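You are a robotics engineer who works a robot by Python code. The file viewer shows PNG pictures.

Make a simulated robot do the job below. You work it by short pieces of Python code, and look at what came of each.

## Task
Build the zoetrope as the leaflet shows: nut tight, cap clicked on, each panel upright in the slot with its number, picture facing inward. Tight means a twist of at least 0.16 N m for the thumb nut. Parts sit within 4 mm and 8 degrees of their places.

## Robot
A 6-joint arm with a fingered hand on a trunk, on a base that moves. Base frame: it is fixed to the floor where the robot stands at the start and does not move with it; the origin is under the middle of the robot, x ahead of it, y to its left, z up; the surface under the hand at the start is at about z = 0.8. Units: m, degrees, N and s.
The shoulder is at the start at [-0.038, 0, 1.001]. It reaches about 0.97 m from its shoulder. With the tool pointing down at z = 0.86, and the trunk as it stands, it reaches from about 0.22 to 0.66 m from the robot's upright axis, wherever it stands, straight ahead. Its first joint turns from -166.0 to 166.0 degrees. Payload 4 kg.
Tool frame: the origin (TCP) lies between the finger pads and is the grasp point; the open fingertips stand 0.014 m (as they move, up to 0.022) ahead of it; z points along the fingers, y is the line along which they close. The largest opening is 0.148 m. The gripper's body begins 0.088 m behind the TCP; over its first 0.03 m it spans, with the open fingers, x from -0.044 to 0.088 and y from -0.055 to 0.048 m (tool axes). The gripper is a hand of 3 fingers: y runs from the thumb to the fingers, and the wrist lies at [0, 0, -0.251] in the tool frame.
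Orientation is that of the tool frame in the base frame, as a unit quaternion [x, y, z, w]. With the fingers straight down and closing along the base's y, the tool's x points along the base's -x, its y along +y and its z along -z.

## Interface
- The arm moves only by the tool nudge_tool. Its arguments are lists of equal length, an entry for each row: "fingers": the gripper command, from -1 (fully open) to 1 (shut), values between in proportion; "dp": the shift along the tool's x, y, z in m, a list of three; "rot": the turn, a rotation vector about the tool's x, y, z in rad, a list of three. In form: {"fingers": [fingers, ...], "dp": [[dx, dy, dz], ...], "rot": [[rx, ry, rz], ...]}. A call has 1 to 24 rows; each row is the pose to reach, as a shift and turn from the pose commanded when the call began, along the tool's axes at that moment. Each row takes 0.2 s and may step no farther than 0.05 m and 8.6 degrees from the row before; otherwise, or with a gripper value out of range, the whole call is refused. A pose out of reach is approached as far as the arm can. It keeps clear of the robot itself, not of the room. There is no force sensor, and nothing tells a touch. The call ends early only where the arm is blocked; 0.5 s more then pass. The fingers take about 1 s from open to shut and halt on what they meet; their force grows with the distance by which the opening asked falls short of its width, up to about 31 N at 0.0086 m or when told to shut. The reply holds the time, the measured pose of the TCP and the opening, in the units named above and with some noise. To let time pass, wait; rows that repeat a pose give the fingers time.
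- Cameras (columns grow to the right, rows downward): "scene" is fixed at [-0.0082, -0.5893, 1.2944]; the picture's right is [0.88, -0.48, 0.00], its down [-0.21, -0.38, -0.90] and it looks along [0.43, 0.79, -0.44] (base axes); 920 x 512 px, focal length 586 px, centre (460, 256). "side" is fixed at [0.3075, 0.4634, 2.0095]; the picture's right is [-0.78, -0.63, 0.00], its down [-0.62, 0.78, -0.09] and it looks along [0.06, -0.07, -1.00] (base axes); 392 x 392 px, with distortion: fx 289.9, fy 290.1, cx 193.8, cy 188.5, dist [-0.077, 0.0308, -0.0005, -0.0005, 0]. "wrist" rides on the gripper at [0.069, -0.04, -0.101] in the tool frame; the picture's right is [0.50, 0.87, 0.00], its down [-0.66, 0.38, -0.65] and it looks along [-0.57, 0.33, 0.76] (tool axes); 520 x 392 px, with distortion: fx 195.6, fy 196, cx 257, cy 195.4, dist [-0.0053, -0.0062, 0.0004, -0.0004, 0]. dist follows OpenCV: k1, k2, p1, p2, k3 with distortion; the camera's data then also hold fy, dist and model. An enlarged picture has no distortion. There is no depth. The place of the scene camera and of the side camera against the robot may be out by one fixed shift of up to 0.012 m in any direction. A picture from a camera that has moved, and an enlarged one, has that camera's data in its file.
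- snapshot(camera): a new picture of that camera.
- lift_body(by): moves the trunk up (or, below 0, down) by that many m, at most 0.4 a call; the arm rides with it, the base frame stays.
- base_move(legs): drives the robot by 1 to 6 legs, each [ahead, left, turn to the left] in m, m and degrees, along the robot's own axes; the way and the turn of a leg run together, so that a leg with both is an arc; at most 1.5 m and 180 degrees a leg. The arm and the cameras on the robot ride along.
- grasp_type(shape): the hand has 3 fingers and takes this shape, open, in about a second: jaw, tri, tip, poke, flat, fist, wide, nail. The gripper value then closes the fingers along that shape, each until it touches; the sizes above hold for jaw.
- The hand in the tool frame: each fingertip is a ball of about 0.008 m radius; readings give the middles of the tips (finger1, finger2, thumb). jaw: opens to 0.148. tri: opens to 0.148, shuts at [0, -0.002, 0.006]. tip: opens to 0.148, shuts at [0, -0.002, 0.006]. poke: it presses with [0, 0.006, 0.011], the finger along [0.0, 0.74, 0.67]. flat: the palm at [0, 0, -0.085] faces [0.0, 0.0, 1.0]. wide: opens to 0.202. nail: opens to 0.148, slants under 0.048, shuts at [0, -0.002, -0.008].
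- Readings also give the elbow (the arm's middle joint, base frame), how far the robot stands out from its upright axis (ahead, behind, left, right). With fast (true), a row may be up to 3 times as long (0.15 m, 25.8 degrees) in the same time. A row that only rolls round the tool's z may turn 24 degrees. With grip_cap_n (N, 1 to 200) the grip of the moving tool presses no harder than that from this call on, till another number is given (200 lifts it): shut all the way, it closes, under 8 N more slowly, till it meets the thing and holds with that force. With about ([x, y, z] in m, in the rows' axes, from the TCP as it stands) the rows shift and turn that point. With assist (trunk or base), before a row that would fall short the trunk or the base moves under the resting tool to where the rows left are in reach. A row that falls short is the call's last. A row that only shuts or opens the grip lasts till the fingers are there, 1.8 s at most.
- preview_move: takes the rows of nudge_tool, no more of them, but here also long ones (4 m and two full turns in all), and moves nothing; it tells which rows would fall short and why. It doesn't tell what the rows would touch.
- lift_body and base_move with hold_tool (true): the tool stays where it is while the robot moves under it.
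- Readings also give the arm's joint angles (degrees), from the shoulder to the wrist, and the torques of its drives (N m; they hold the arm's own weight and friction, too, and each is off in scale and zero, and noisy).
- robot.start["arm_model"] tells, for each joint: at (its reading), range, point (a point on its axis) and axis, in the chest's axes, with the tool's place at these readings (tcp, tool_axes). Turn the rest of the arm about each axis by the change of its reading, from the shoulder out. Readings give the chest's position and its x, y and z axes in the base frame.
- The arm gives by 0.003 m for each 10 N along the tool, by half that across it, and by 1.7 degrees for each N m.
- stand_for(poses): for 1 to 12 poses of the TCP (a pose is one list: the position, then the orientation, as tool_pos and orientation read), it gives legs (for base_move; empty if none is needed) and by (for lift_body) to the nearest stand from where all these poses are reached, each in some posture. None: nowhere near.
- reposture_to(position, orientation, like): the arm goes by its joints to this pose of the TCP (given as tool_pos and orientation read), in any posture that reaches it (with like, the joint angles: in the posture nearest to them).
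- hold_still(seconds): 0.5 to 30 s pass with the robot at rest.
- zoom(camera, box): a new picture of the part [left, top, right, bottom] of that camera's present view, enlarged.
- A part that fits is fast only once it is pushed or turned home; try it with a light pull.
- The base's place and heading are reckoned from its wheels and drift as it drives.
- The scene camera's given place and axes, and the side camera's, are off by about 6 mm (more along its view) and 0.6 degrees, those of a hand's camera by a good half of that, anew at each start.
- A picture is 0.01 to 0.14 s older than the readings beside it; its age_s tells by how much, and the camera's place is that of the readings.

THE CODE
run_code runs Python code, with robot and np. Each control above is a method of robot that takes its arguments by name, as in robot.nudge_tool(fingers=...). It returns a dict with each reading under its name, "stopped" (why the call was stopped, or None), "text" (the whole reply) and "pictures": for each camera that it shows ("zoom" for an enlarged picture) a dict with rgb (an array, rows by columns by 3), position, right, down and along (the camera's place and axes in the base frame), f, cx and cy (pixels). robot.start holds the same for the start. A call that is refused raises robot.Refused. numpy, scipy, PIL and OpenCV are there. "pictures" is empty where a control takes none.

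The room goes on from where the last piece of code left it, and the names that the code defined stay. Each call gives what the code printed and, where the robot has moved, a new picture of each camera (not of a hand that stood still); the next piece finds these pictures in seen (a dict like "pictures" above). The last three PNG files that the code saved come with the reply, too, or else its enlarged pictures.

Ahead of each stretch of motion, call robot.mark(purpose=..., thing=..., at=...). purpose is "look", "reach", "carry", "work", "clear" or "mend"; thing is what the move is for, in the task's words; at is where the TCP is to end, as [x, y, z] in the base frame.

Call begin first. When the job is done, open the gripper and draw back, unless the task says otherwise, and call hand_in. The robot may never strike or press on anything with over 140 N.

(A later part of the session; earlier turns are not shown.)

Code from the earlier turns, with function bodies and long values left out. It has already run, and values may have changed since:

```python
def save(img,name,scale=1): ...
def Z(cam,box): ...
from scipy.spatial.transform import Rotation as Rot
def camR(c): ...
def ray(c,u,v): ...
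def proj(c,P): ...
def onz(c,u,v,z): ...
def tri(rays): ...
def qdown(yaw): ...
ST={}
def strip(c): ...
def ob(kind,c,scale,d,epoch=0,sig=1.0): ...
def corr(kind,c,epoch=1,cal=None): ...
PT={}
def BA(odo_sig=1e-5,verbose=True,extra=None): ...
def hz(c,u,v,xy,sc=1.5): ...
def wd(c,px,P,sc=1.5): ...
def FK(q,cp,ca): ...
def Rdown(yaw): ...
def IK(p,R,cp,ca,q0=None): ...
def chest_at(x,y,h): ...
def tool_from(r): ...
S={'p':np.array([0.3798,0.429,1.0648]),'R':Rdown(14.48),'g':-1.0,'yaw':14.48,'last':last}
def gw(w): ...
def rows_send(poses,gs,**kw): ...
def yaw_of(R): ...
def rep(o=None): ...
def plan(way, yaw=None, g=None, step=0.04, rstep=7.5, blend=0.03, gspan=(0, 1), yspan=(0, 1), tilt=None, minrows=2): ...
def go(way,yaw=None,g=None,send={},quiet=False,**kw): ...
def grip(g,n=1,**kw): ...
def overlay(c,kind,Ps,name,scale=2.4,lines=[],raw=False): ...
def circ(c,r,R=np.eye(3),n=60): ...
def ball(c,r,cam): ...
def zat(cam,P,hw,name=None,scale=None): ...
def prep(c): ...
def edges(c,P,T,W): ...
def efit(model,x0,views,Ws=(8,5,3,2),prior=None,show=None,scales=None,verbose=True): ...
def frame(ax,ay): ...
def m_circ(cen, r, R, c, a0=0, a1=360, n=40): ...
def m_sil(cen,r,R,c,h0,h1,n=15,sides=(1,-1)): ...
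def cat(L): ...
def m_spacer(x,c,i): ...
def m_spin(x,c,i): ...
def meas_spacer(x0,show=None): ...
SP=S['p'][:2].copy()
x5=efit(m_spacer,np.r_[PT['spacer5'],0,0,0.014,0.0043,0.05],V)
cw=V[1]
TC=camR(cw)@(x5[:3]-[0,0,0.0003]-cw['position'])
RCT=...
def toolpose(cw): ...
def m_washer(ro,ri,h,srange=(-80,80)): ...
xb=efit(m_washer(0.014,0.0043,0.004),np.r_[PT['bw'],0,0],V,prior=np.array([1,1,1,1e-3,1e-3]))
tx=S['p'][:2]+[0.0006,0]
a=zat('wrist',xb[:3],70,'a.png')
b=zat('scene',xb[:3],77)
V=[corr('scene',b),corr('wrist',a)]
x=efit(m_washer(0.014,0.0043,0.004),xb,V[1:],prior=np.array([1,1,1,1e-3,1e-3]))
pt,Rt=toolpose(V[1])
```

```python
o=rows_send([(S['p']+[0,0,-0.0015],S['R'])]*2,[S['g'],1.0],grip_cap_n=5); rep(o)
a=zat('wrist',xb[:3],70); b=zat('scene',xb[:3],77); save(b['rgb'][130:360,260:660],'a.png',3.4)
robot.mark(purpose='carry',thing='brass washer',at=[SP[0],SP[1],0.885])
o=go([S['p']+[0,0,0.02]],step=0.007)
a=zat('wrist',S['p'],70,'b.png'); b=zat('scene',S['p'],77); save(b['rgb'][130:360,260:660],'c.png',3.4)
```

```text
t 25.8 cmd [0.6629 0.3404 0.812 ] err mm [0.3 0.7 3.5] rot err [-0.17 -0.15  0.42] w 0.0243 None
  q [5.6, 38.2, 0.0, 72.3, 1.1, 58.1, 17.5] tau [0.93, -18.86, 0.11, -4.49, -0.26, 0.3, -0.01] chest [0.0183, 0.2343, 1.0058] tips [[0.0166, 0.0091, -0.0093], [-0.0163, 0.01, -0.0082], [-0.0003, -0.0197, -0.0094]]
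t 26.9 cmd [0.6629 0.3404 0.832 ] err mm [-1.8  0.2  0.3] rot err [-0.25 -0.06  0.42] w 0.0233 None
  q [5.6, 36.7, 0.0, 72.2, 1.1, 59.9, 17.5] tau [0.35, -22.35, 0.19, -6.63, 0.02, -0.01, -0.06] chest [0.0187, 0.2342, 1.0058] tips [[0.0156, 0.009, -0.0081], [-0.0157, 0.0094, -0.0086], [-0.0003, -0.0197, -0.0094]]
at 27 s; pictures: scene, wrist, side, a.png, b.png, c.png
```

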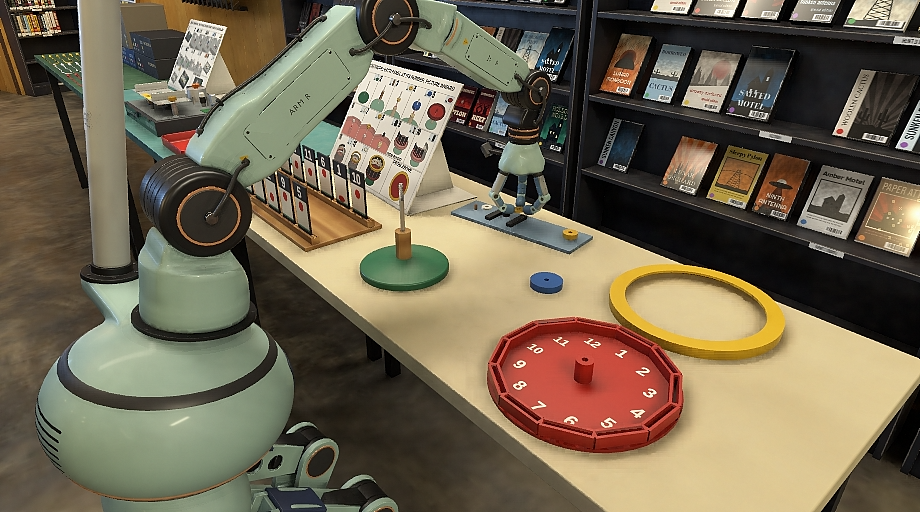

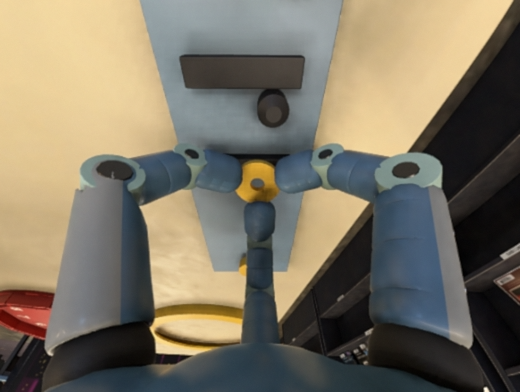

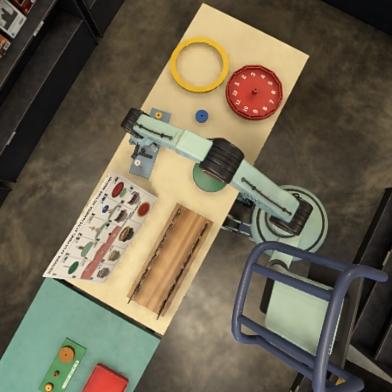

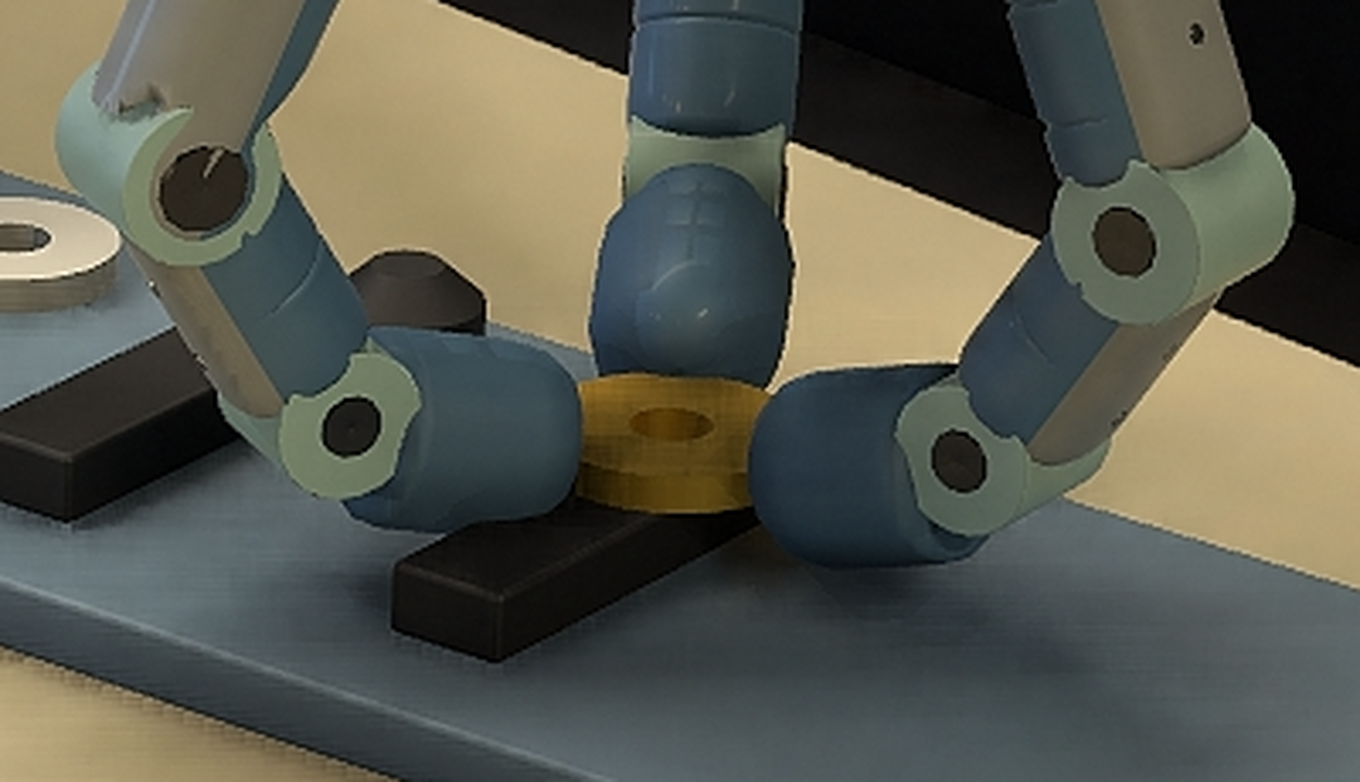

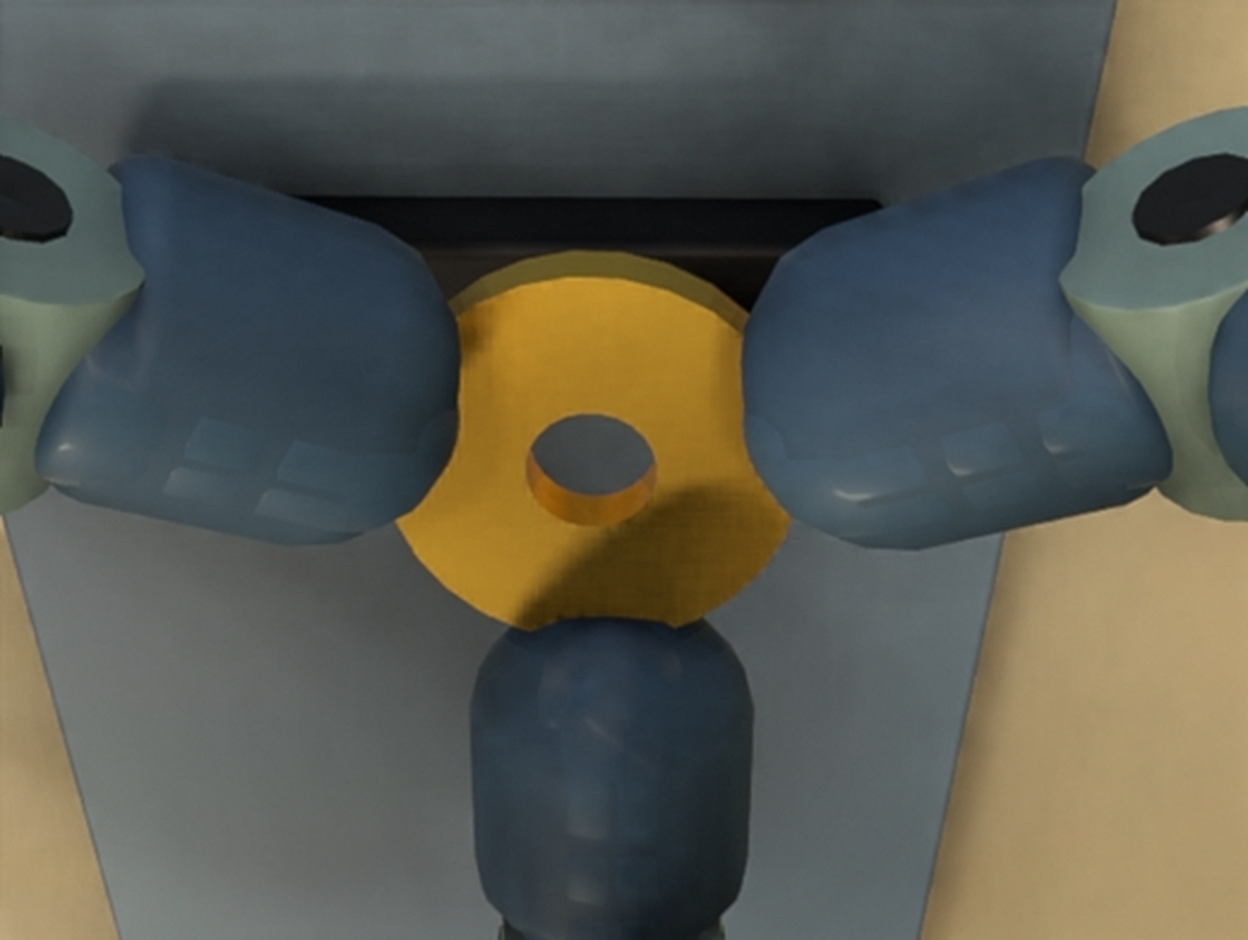

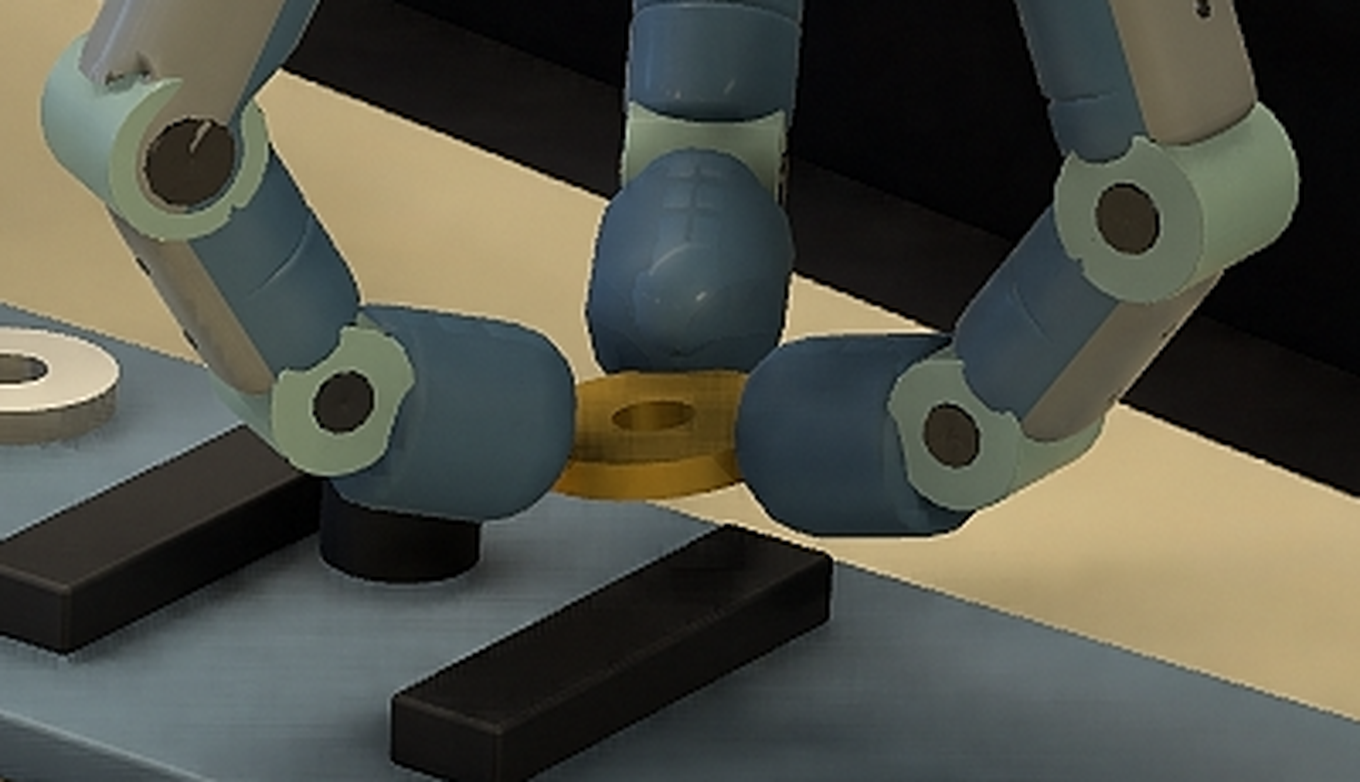

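```python
V=[corr('scene',b),corr('wrist',a)]
p0,_=tri([ray(V[0],260+653/3.4,130+416/3.4),ray(V[1],592/2.4,470/2.4)]); print(p0,_)
def m_washer_held(ro,ri,h):
    def m(x,c,i):
        R=frame(x[3],x[4]); cen=x[:3]
        if c['rgb'].shape[1]>800:
            return cat([m_circ(cen,ro,R,c,-35,35,12),m_circ(cen,ro,R,c,150,210,8),m_circ(cen,ri,R,c,n=16),m_circ(cen-R[:,2]*h,ro,R,c,-35,35,12)])
        return cat([m_circ(cen,ro,R,c,-38,38,16),m_circ(cen,ro,R,c,105,150,10),m_circ(cen,ro,R,c,210,255,10),m_circ(cen,ri,R,c,n=24),m_circ(cen-R[:,2]*h,ro,R,c,-38,38,16),m_circ(cen-R[:,2]*h,ri,R,c,130,230,10)])
    return m
xw=efit(m_washer_held(0.014,0.0043,0.004),np.r_[p0,-0.1,-0.03],V,show=['a.png','b.png'])
pt,Rt=toolpose(V[1]); print(xw,np.degrees(xw[3:]),'in tool',Rt.T@(xw[:3]-pt)*1000,Rt.T@frame(*xw[3:])[:,2])
```

```text
[0.6603 0.3409 0.8339] [0.2, 0.2]
fit: n [48, 85] med 0.26 inl 0.98
[ 0.6599  0.341   0.8341 -0.105  -0.0748] [-6.016  -4.2876] in tool [ 1.2309 -2.5993 -3.5735] [ 0.0892 -0.088  -0.9921]
at 27 s; pictures: a.png, b.png
```

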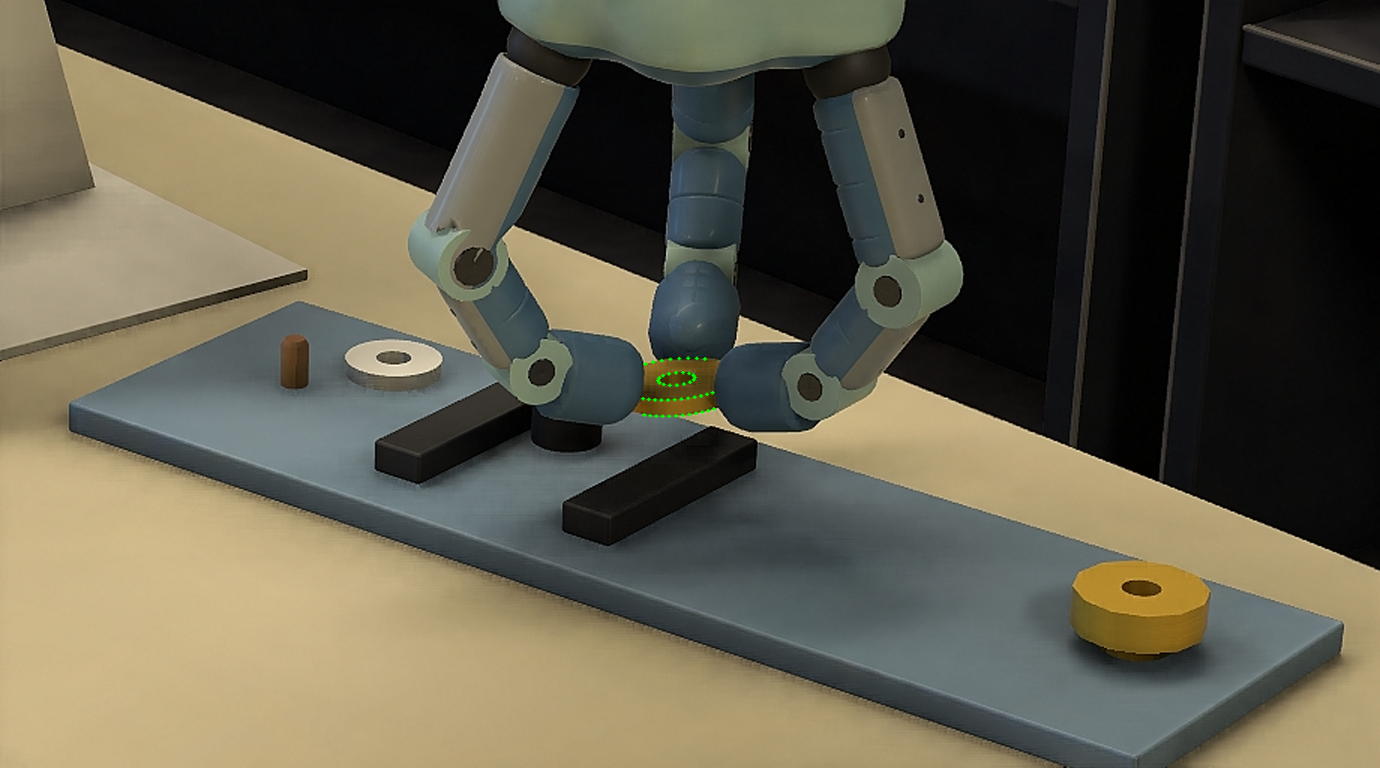

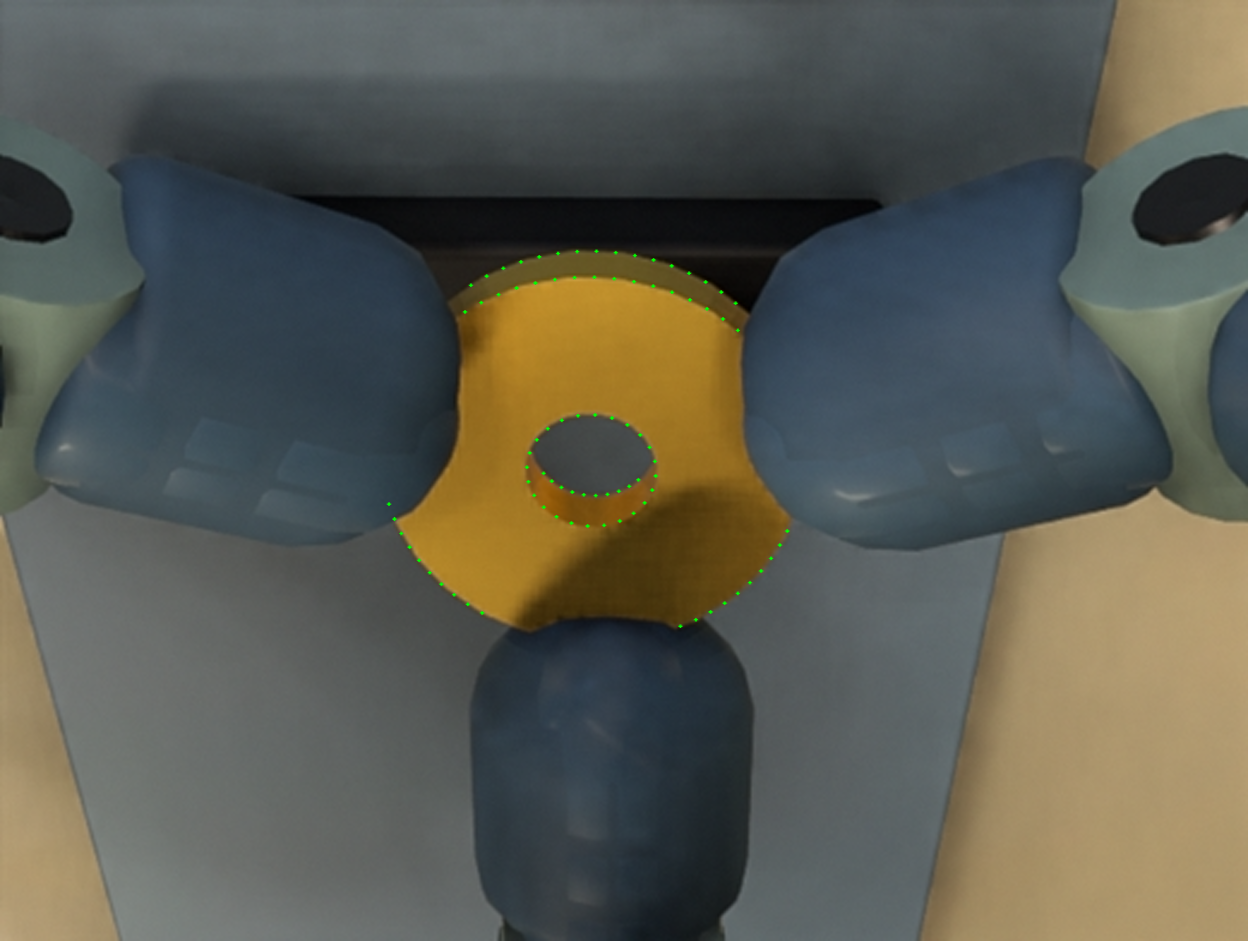

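```python
def inhand(x,cw):
    pt,Rt=toolpose(cw); return Rt.T@(x[:3]-pt), Rt.T@frame(x[3],x[4])[:,2]
def level_for(a_t,yaw):
    a=Rdown(yaw)@a_t; v=np.cross(a,[0,0,1]); rv=v/max(np.linalg.norm(v),1e-12)*np.arcsin(np.linalg.norm(v)); return rv,Rot.from_rotvec(rv).as_matrix()@Rdown(yaw)
ZT=0.9624
ct,at=inhand(xw,V[1]); yw=-85; rv,R=level_for(at,yw)
tgt=np.array([SP[0],SP[1],ZT+0.004+0.004])-R@ct; print(np.degrees(rv),tgt)
o=go([[S['p'][0],S['p'][1],0.89],[0.46,0.29,1.0],[tgt[0],tgt[1],1.0],tgt],yaw=yw,tilt=np.degrees(rv),blend=[0.04,0.06,0.02],yspan=(0.1,0.8))
def m_spin2(x,c,i):
    cen=np.array([x[0],x[1],PT['sptop'][2]])
    return m_sil(cen,x[2+i],np.eye(3),c,-0.055 if i==0 else -0.075,-0.033 if i==0 else -0.036,25)
def meas_held(model,ct,at,h,show=None,spin=m_spin2,hw=95,Ws=(8,5,3,2),dz=0.02):
    cw=corr('wrist',zat('wrist',S['p']-[0,0,dz],hw)); cs=corr('scene',zat('scene',S['p']-[0,0,dz],77)); pt,Rt=toolpose(cw)
    a=Rt@at; x0=np.r_[pt+Rt@ct,-a[1],a[0]]; V=[cs,cw]
    x=efit(model,x0,V,show=show,Ws=Ws); xp=efit(spin,np.r_[PT['sptop'][:2],0.004,0.004],V,Ws=(6,4,2))
    b=x[:3]-frame(*x[3:5])[:,2]*h; off=xp[:2]-b[:2]
    print('bottom',b,'gap mm',round((b[2]-PT['sptop'][2])*1000,1),'tilt',np.degrees(x[3:5]),'spindle',xp,'offset mm',off*1000,'in hand',inhand(x,cw)); return x,off,b[2]-PT['sptop'][2],V
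xw,off,gap,V=meas_held(m_washer_held(0.014,0.0043,0.004),ct,at,0.004,['a.png','b.png'])
```

```text
[ 4.6633  5.4855 -0.    ] [0.3683 0.2739 0.9665]
t 29.7 cmd [0.3683 0.2739 0.9665] err mm [-0.7 -0.7 -0.5] rot err [0.05 0.31 0.29] w 0.0228 None
  q [14.8, -11.1, 0.0, 124.0, 8.5, 62.3, -9.8] tau [-0.03, -8.98, -0.31, -6.85, -0.04, 0.22, 0.04] chest [0.0188, 0.2343, 1.0058] tips [[0.017, 0.0076, -0.0084], [-0.0158, 0.008, -0.008], [-0.0003, -0.0197, -0.0094]]
fit: n [44, 84] med 0.26 inl 0.91
fit: n [50, 50] med 0.14 inl 1.0
bottom [0.3673 0.2712 0.965 ] gap mm 2.0 tilt [0.3732 2.3192] spindle [0.3671 0.2732 0.004  0.004 ] offset mm [-0.1664  1.9235] in hand (array([ 0.0003, -0.0021, -0.0025]), array([ 0.0794, -0.0519, -0.9955]))
at 30 s; pictures: scene, wrist, side, a.png, b.png
```

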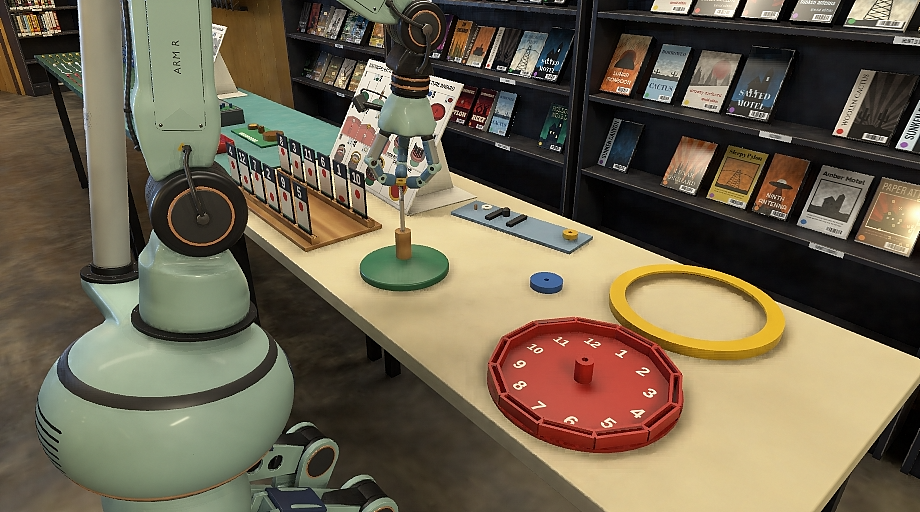

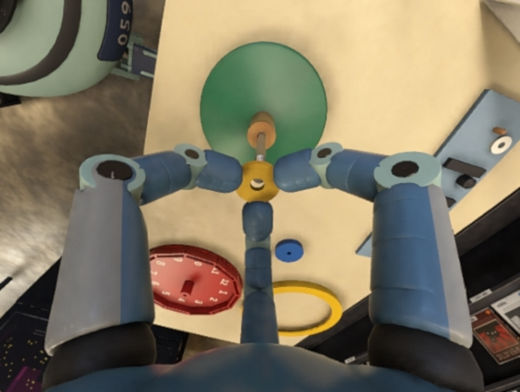

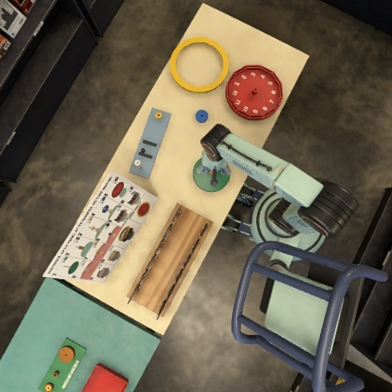

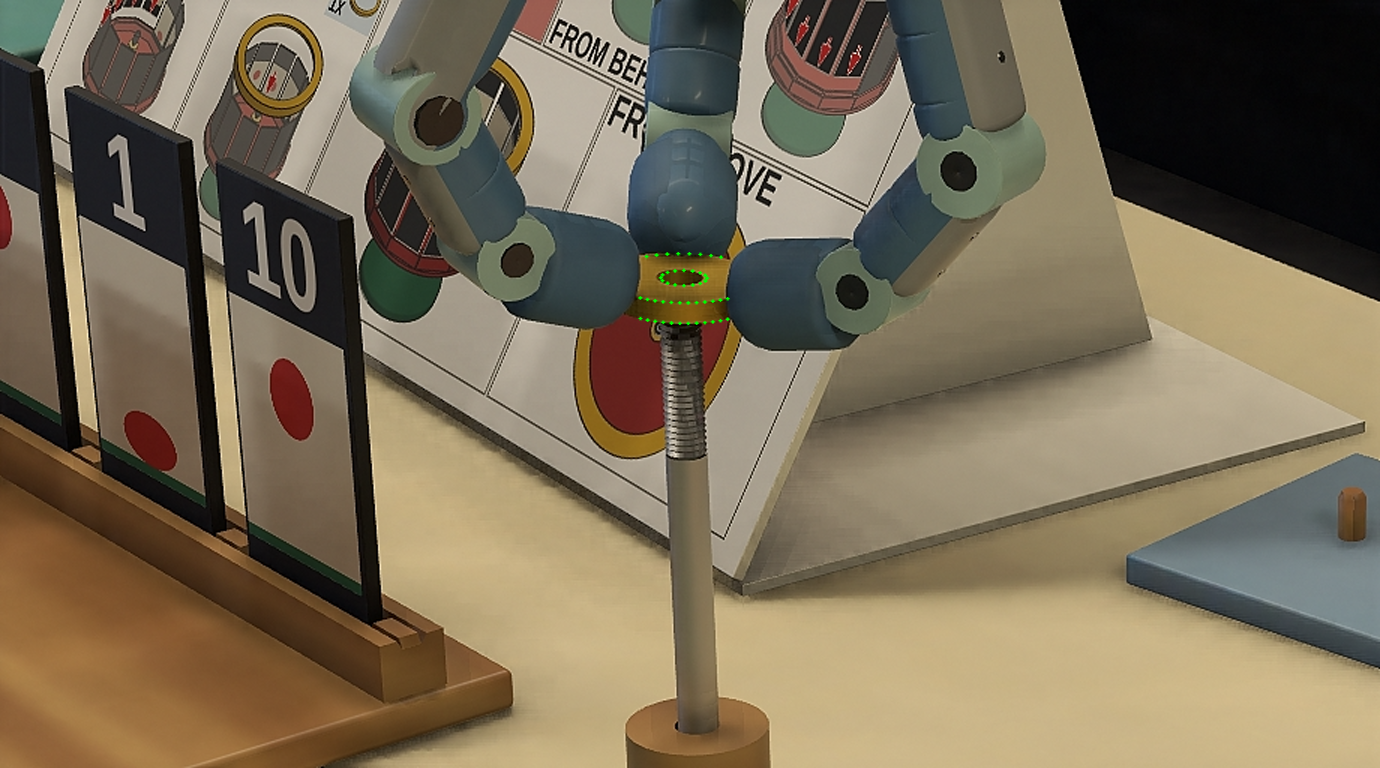

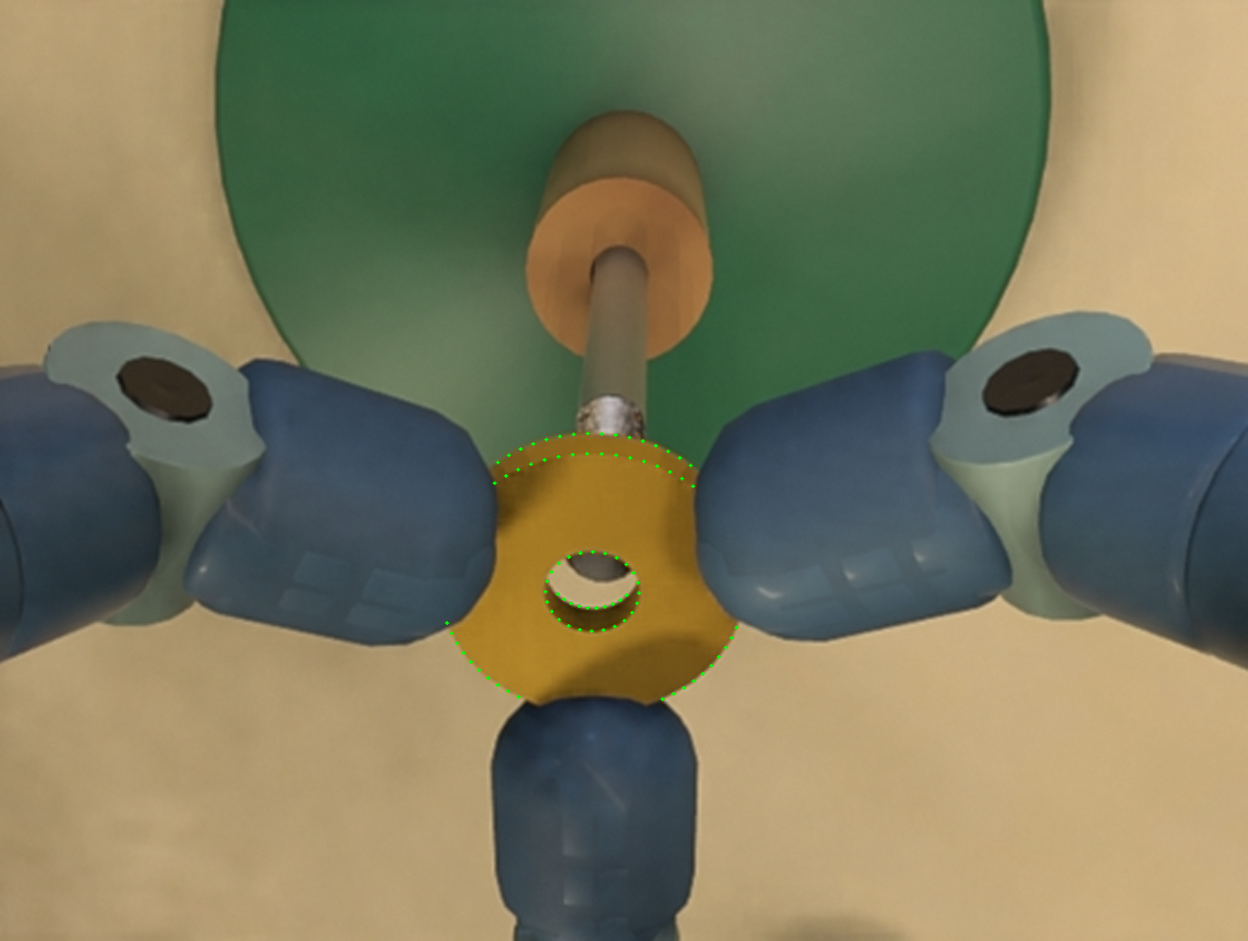

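```python
ct,at=inhand(xw,V[1])
p1=S['p']+np.r_[off,-0.0005]
o=rows_send([(p1,S['R']),(p1+[0,0,-0.001],S['R']),(p1+[0,0,-0.003],S['R']),(p1+[0,0,-0.006],S['R']),(p1+[0,0,-0.009],S['R'])],[1.0]*5); rep(o)
xw,off,gap,V=meas_held(m_washer_held(0.014,0.0043,0.004),ct,at,0.004,['a.png','b.png'])
```

```text
t 31.0 cmd [0.3681 0.2758 0.957 ] err mm [-0.7 -1.2  0.2] rot err [-0.12  0.3   0.22] w 0.0227 None
  q [14.4, -10.4, 0.0, 124.8, 8.5, 60.8, -9.6] tau [-0.21, -9.24, -0.17, -6.55, 0.12, 0.16, -0.06] chest [0.0187, 0.2343, 1.0058] tips [[0.017, 0.0076, -0.0084], [-0.0158, 0.008, -0.008], [-0.0003, -0.0197, -0.0094]]
fit: n [46, 72] med 0.26 inl 0.89
fit: n [49, 45] med 0.18 inl 0.99
bottom [0.367  0.2748 0.9565] gap mm -6.5 tilt [1.09   4.3272] spindle [0.3673 0.2736 0.004  0.004 ] offset mm [ 0.3391 -1.2077] in hand (array([ 0.0008, -0.0022, -0.0032]), array([ 0.0645, -0.0188, -0.9977]))
at 31 s; pictures: scene, wrist, side, a.png, b.png
```

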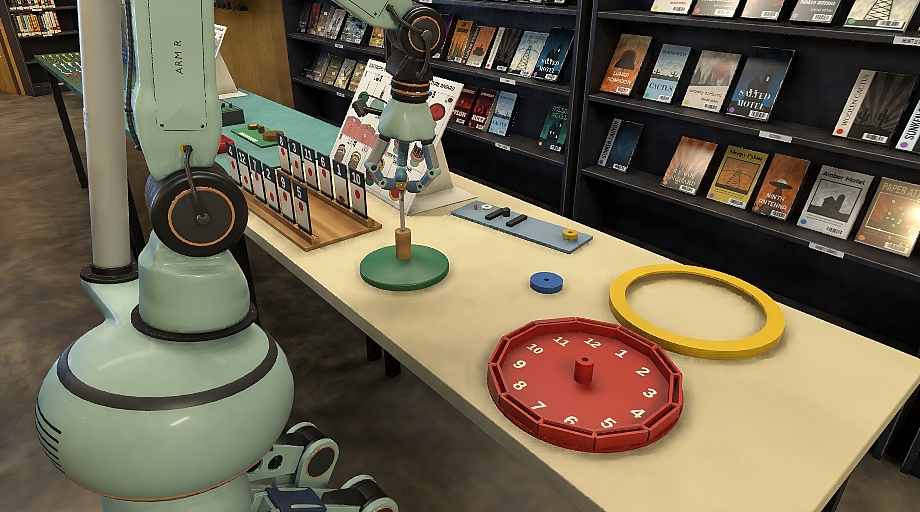

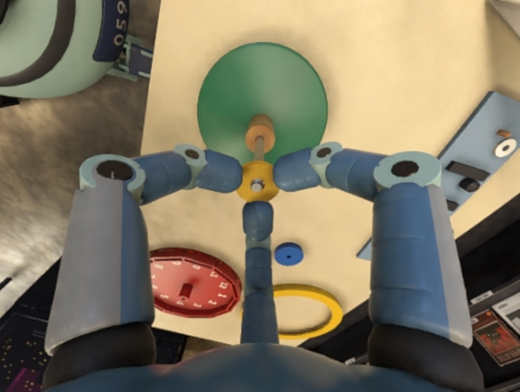

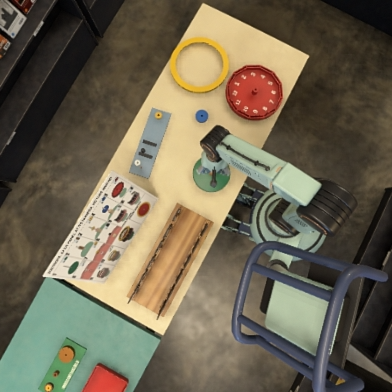

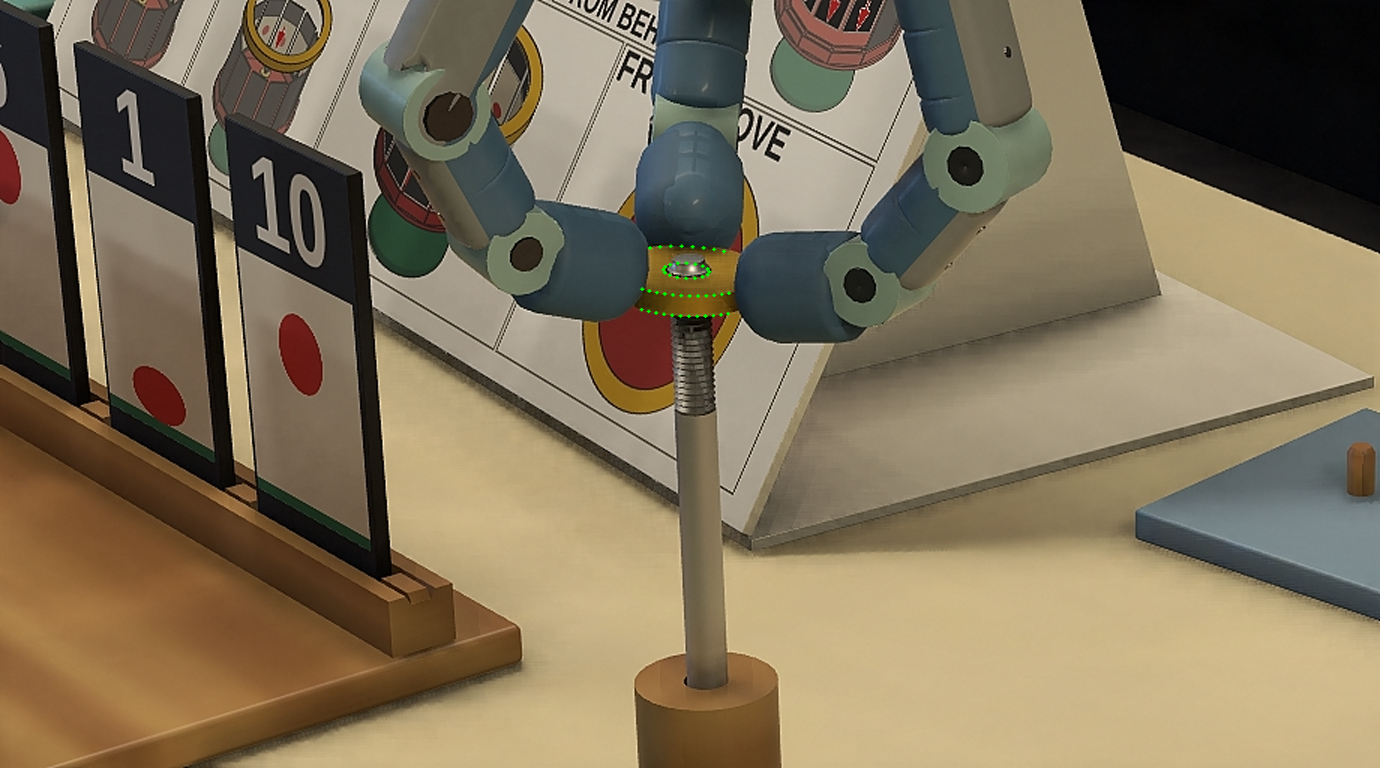

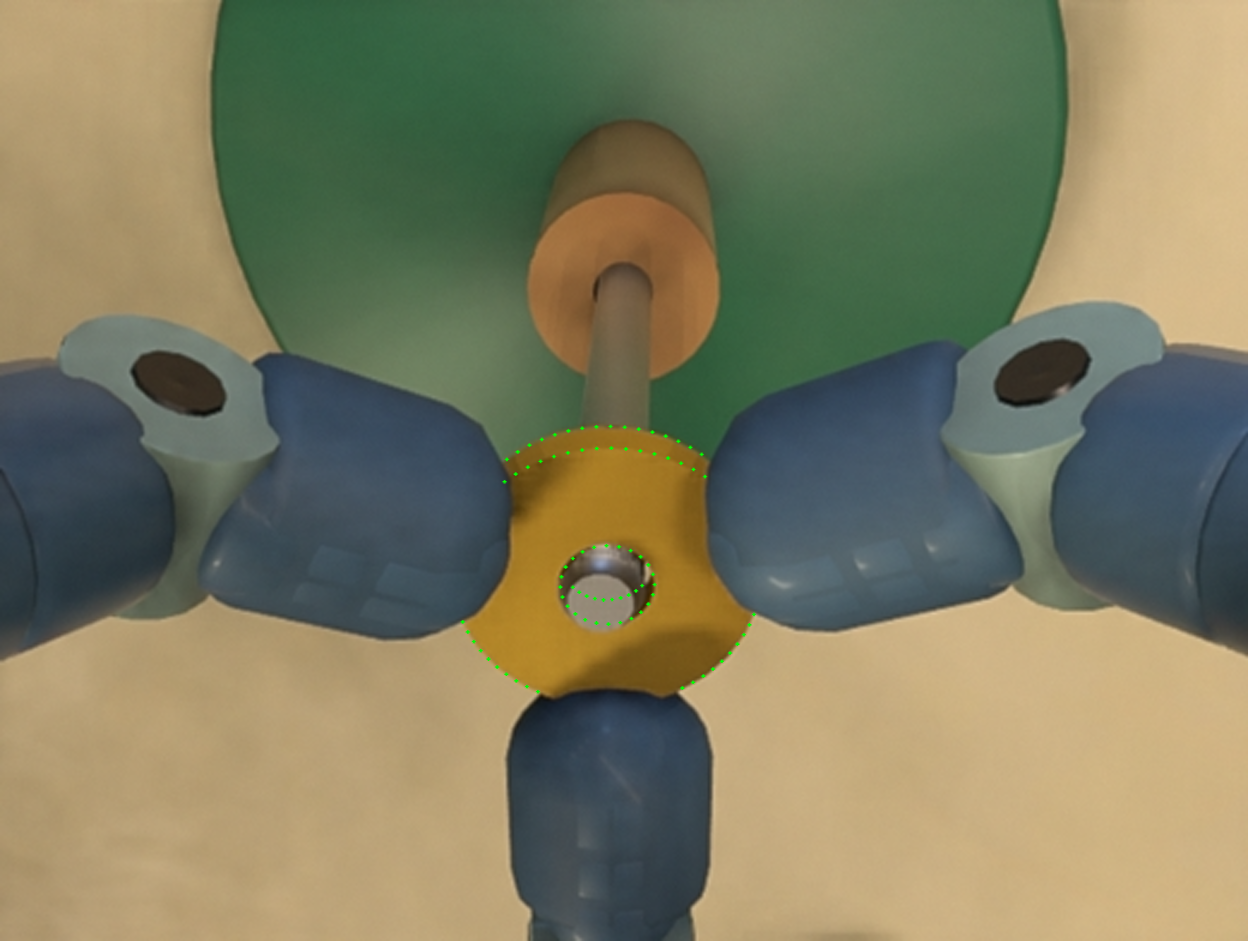

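```python
ct,at=inhand(xw,V[1]); rv,R=level_for(at,S['yaw'])
wpos=S['p']+S['R']@ct+[0.0002,-0.0007,0]
tgt=wpos+[0,0,-0.073]-R@ct; print(tgt,np.degrees(rv))
o=go([tgt],tilt=np.degrees(rv),step=0.012,yspan=(0,0.5))
a=zat('scene',[0.367,0.274,0.9],90,'a.png')
robot.mark(purpose='clear',thing='brass washer',at=[SP[0],SP[1],1.02])
r=robot.grasp_type(shape='jaw'); S['g']=-1.0; S['last']=r; rep(r)
b=zat('scene',[0.367,0.274,0.87],77,'b.png')
c=zat('scene',PT['blue'],77,'c.png'); print(PT['blue'])
```

```text
[0.3685 0.275  0.8842] [ 3.5892  1.3937 -0.    ]
t 33.0 cmd [0.3685 0.275  0.8842] err mm [-0.3 -0.6 -0.1] rot err [ 0.09 -0.11  0.35] w 0.0228 None
  q [13.1, -6.0, 0.0, 134.0, 9.4, 42.5, -10.8] tau [0.56, -9.72, 0.06, -5.44, -0.1, -0.07, -0.05] chest [0.0188, 0.2343, 1.0058] tips [[0.0162, 0.0083, -0.0084], [-0.0158, 0.008, -0.008], [-0.0004, -0.0184, -0.0091]]
t 33.9 cmd [0.3685 0.275  0.8842] err mm [-0.3 -0.7  0.1] rot err [ 0.09 -0.11  0.35] w 0.1417 None
  q [13.2, -6.0, 0.0, 134.0, 9.4, 42.5, -10.8] tau [0.07, -9.72, -0.23, -5.65, 0.04, 0.03, -0.01] chest [0.0186, 0.2343, 1.0058] tips [[0.0656, 0.0375, 0.0073], [-0.0673, 0.0386, 0.0068], [0.0002, -0.078, 0.0074]]
[0.5551 0.101  0.8112]
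at 34 s; pictures: scene, wrist, side, a.png, b.png, c.png
```

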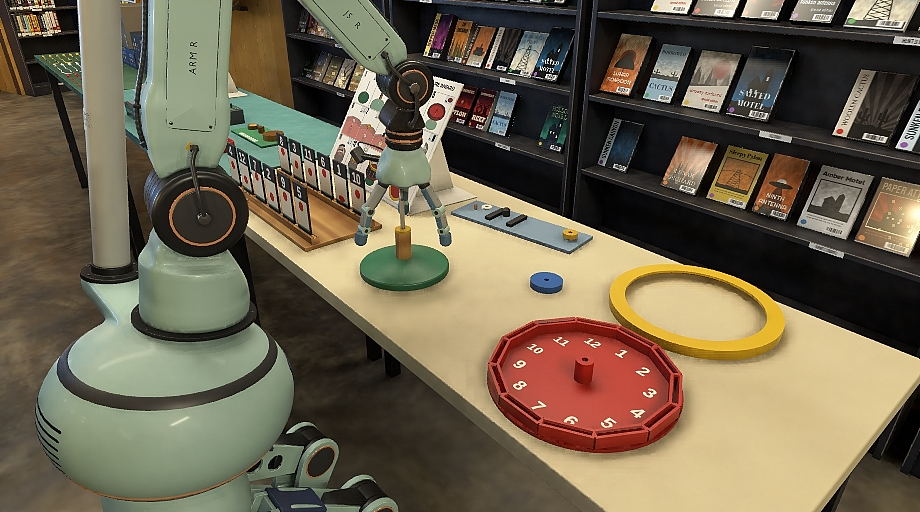

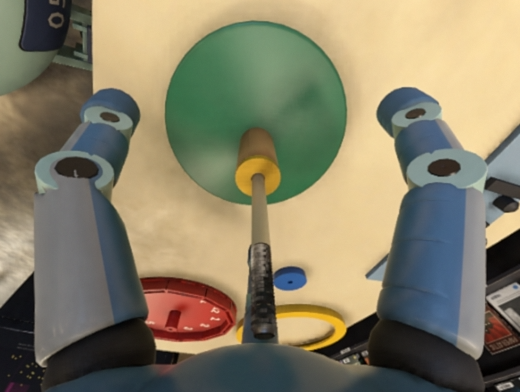

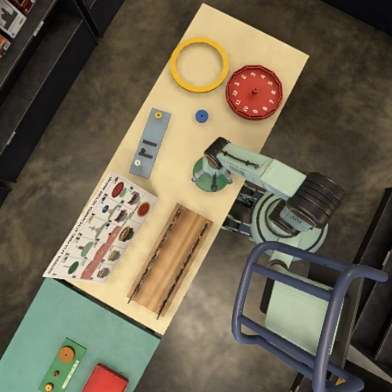

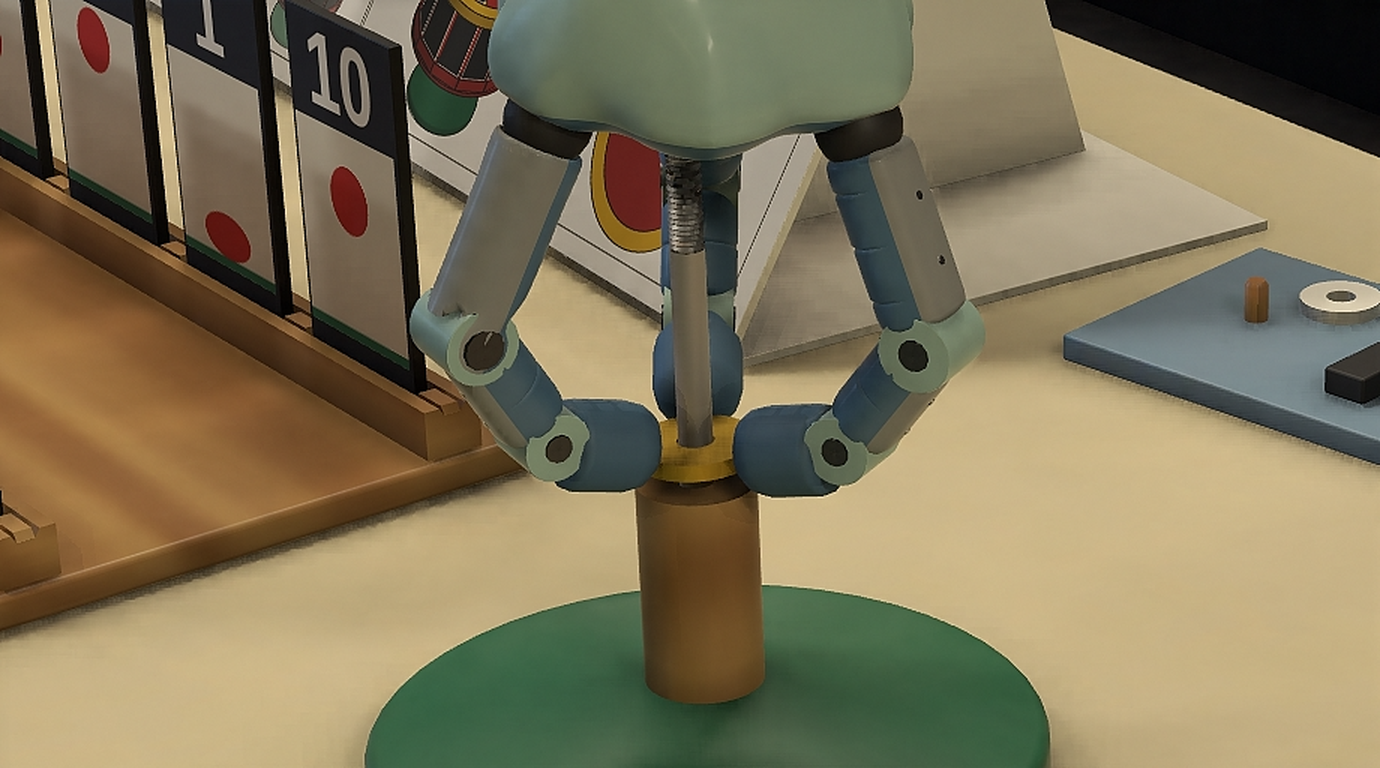

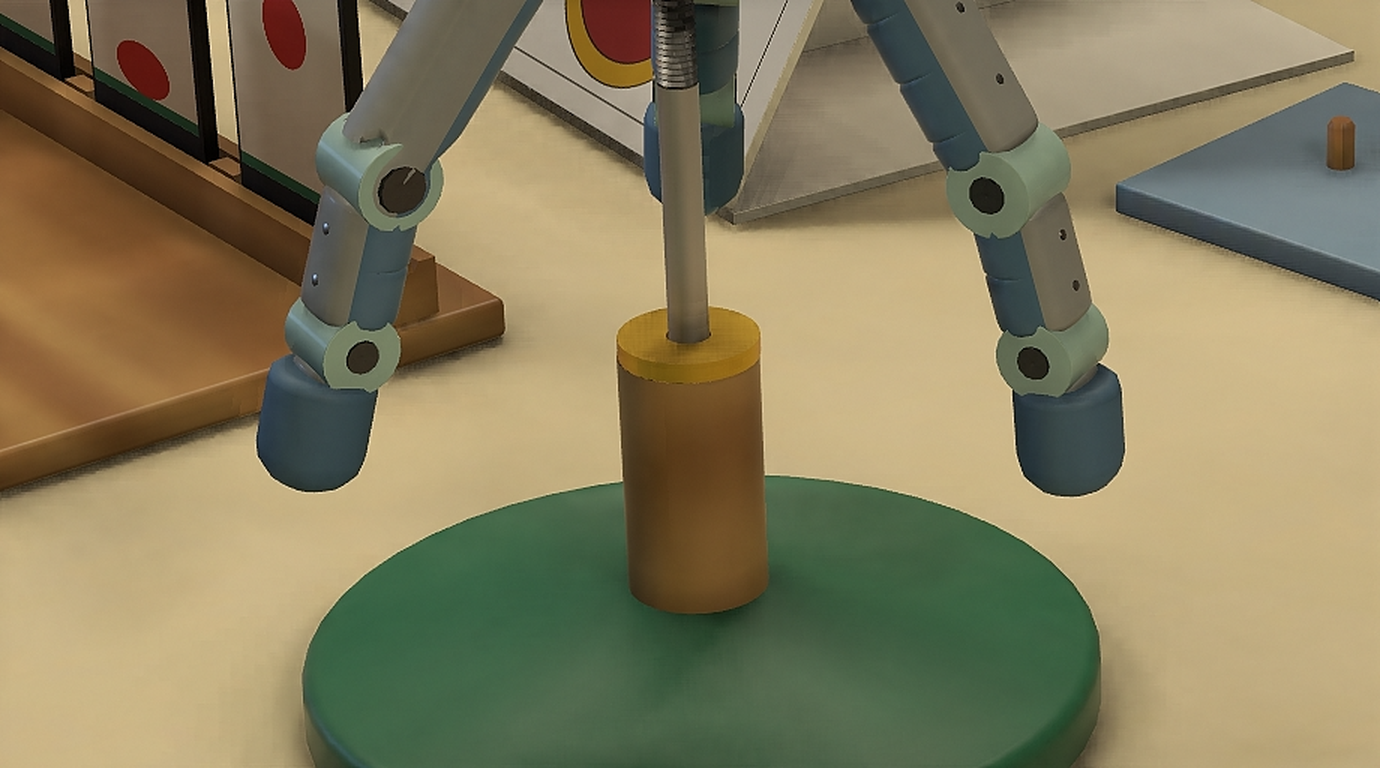

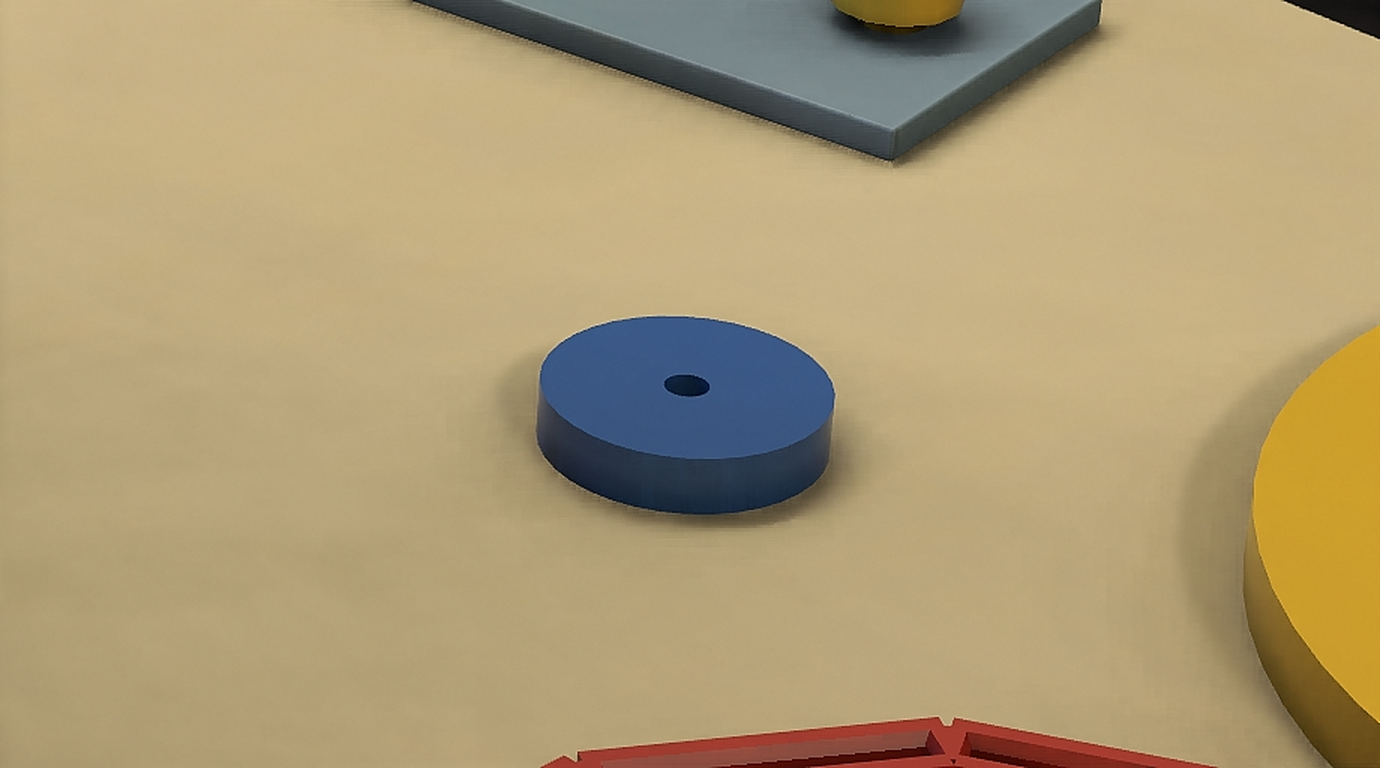

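```python
bl=PT['blue']; OFF=np.array([-0.0008,0.0015,-0.0006])  # cmd = fit + OFF
robot.mark(purpose='reach',thing='blue disc',at=[bl[0],bl[1],0.814])
t=bl+OFF
o=go([[SP[0],SP[1],1.02],[0.50,0.15,0.96],[t[0],t[1],0.89],[t[0],t[1],0.838]],yaw=-90,tilt=[0,0,0],g=gw(0.078),blend=[0.035,0.08,0.03],gspan=(0.35,0.8),yspan=(0.2,0.8))
def meas_lying(P,ro,ri,h,hw=80,show=None):
    a=zat('wrist',P,hw); b=zat('scene',P,77); V=[corr('scene',b),corr('wrist',a)]
    x=efit(m_washer(ro,ri,h),np.r_[P,0,0],V,prior=np.array([1,1,1,1e-4,1e-4]),show=show,Ws=(12,8,5,3,2)); pt,Rt=toolpose(V[1])
    print('fit',x[:3],'rel to tool mm',(x[:3]-pt)*1000,'tool-cmd',(pt-S['p'])*1000); return x,x[:3]-pt,V
x,d,V=meas_lying(bl,0.028,0.0043,0.012,show=['a.png','b.png'])
```

```text
t 37.2 cmd [0.5543 0.1025 0.838 ] err mm [0.6 0.1 1. ] rot err [-0.16  0.16  0.24] w 0.0778 None
  q [31.3, 24.4, 0.0, 97.2, 7.6, 49.1, -21.5] tau [1.5, -18.91, -0.17, -6.21, -0.01, 0.08, 0.05] chest [0.0186, 0.2343, 1.0058] tips [[0.0412, 0.0247, 0.0059], [-0.0402, 0.0229, 0.0058], [-0.0002, -0.0471, 0.0064]]
fit: n [84, 83] med 0.79 inl 0.6
fit [0.5564 0.1019 0.8105] rel to tool mm [ -0.6627  -0.0272 -28.4629] tool-cmd [ 2.7766 -0.5742  0.9546]
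at 37 s; pictures: scene, wrist, side, a.png, b.png
```

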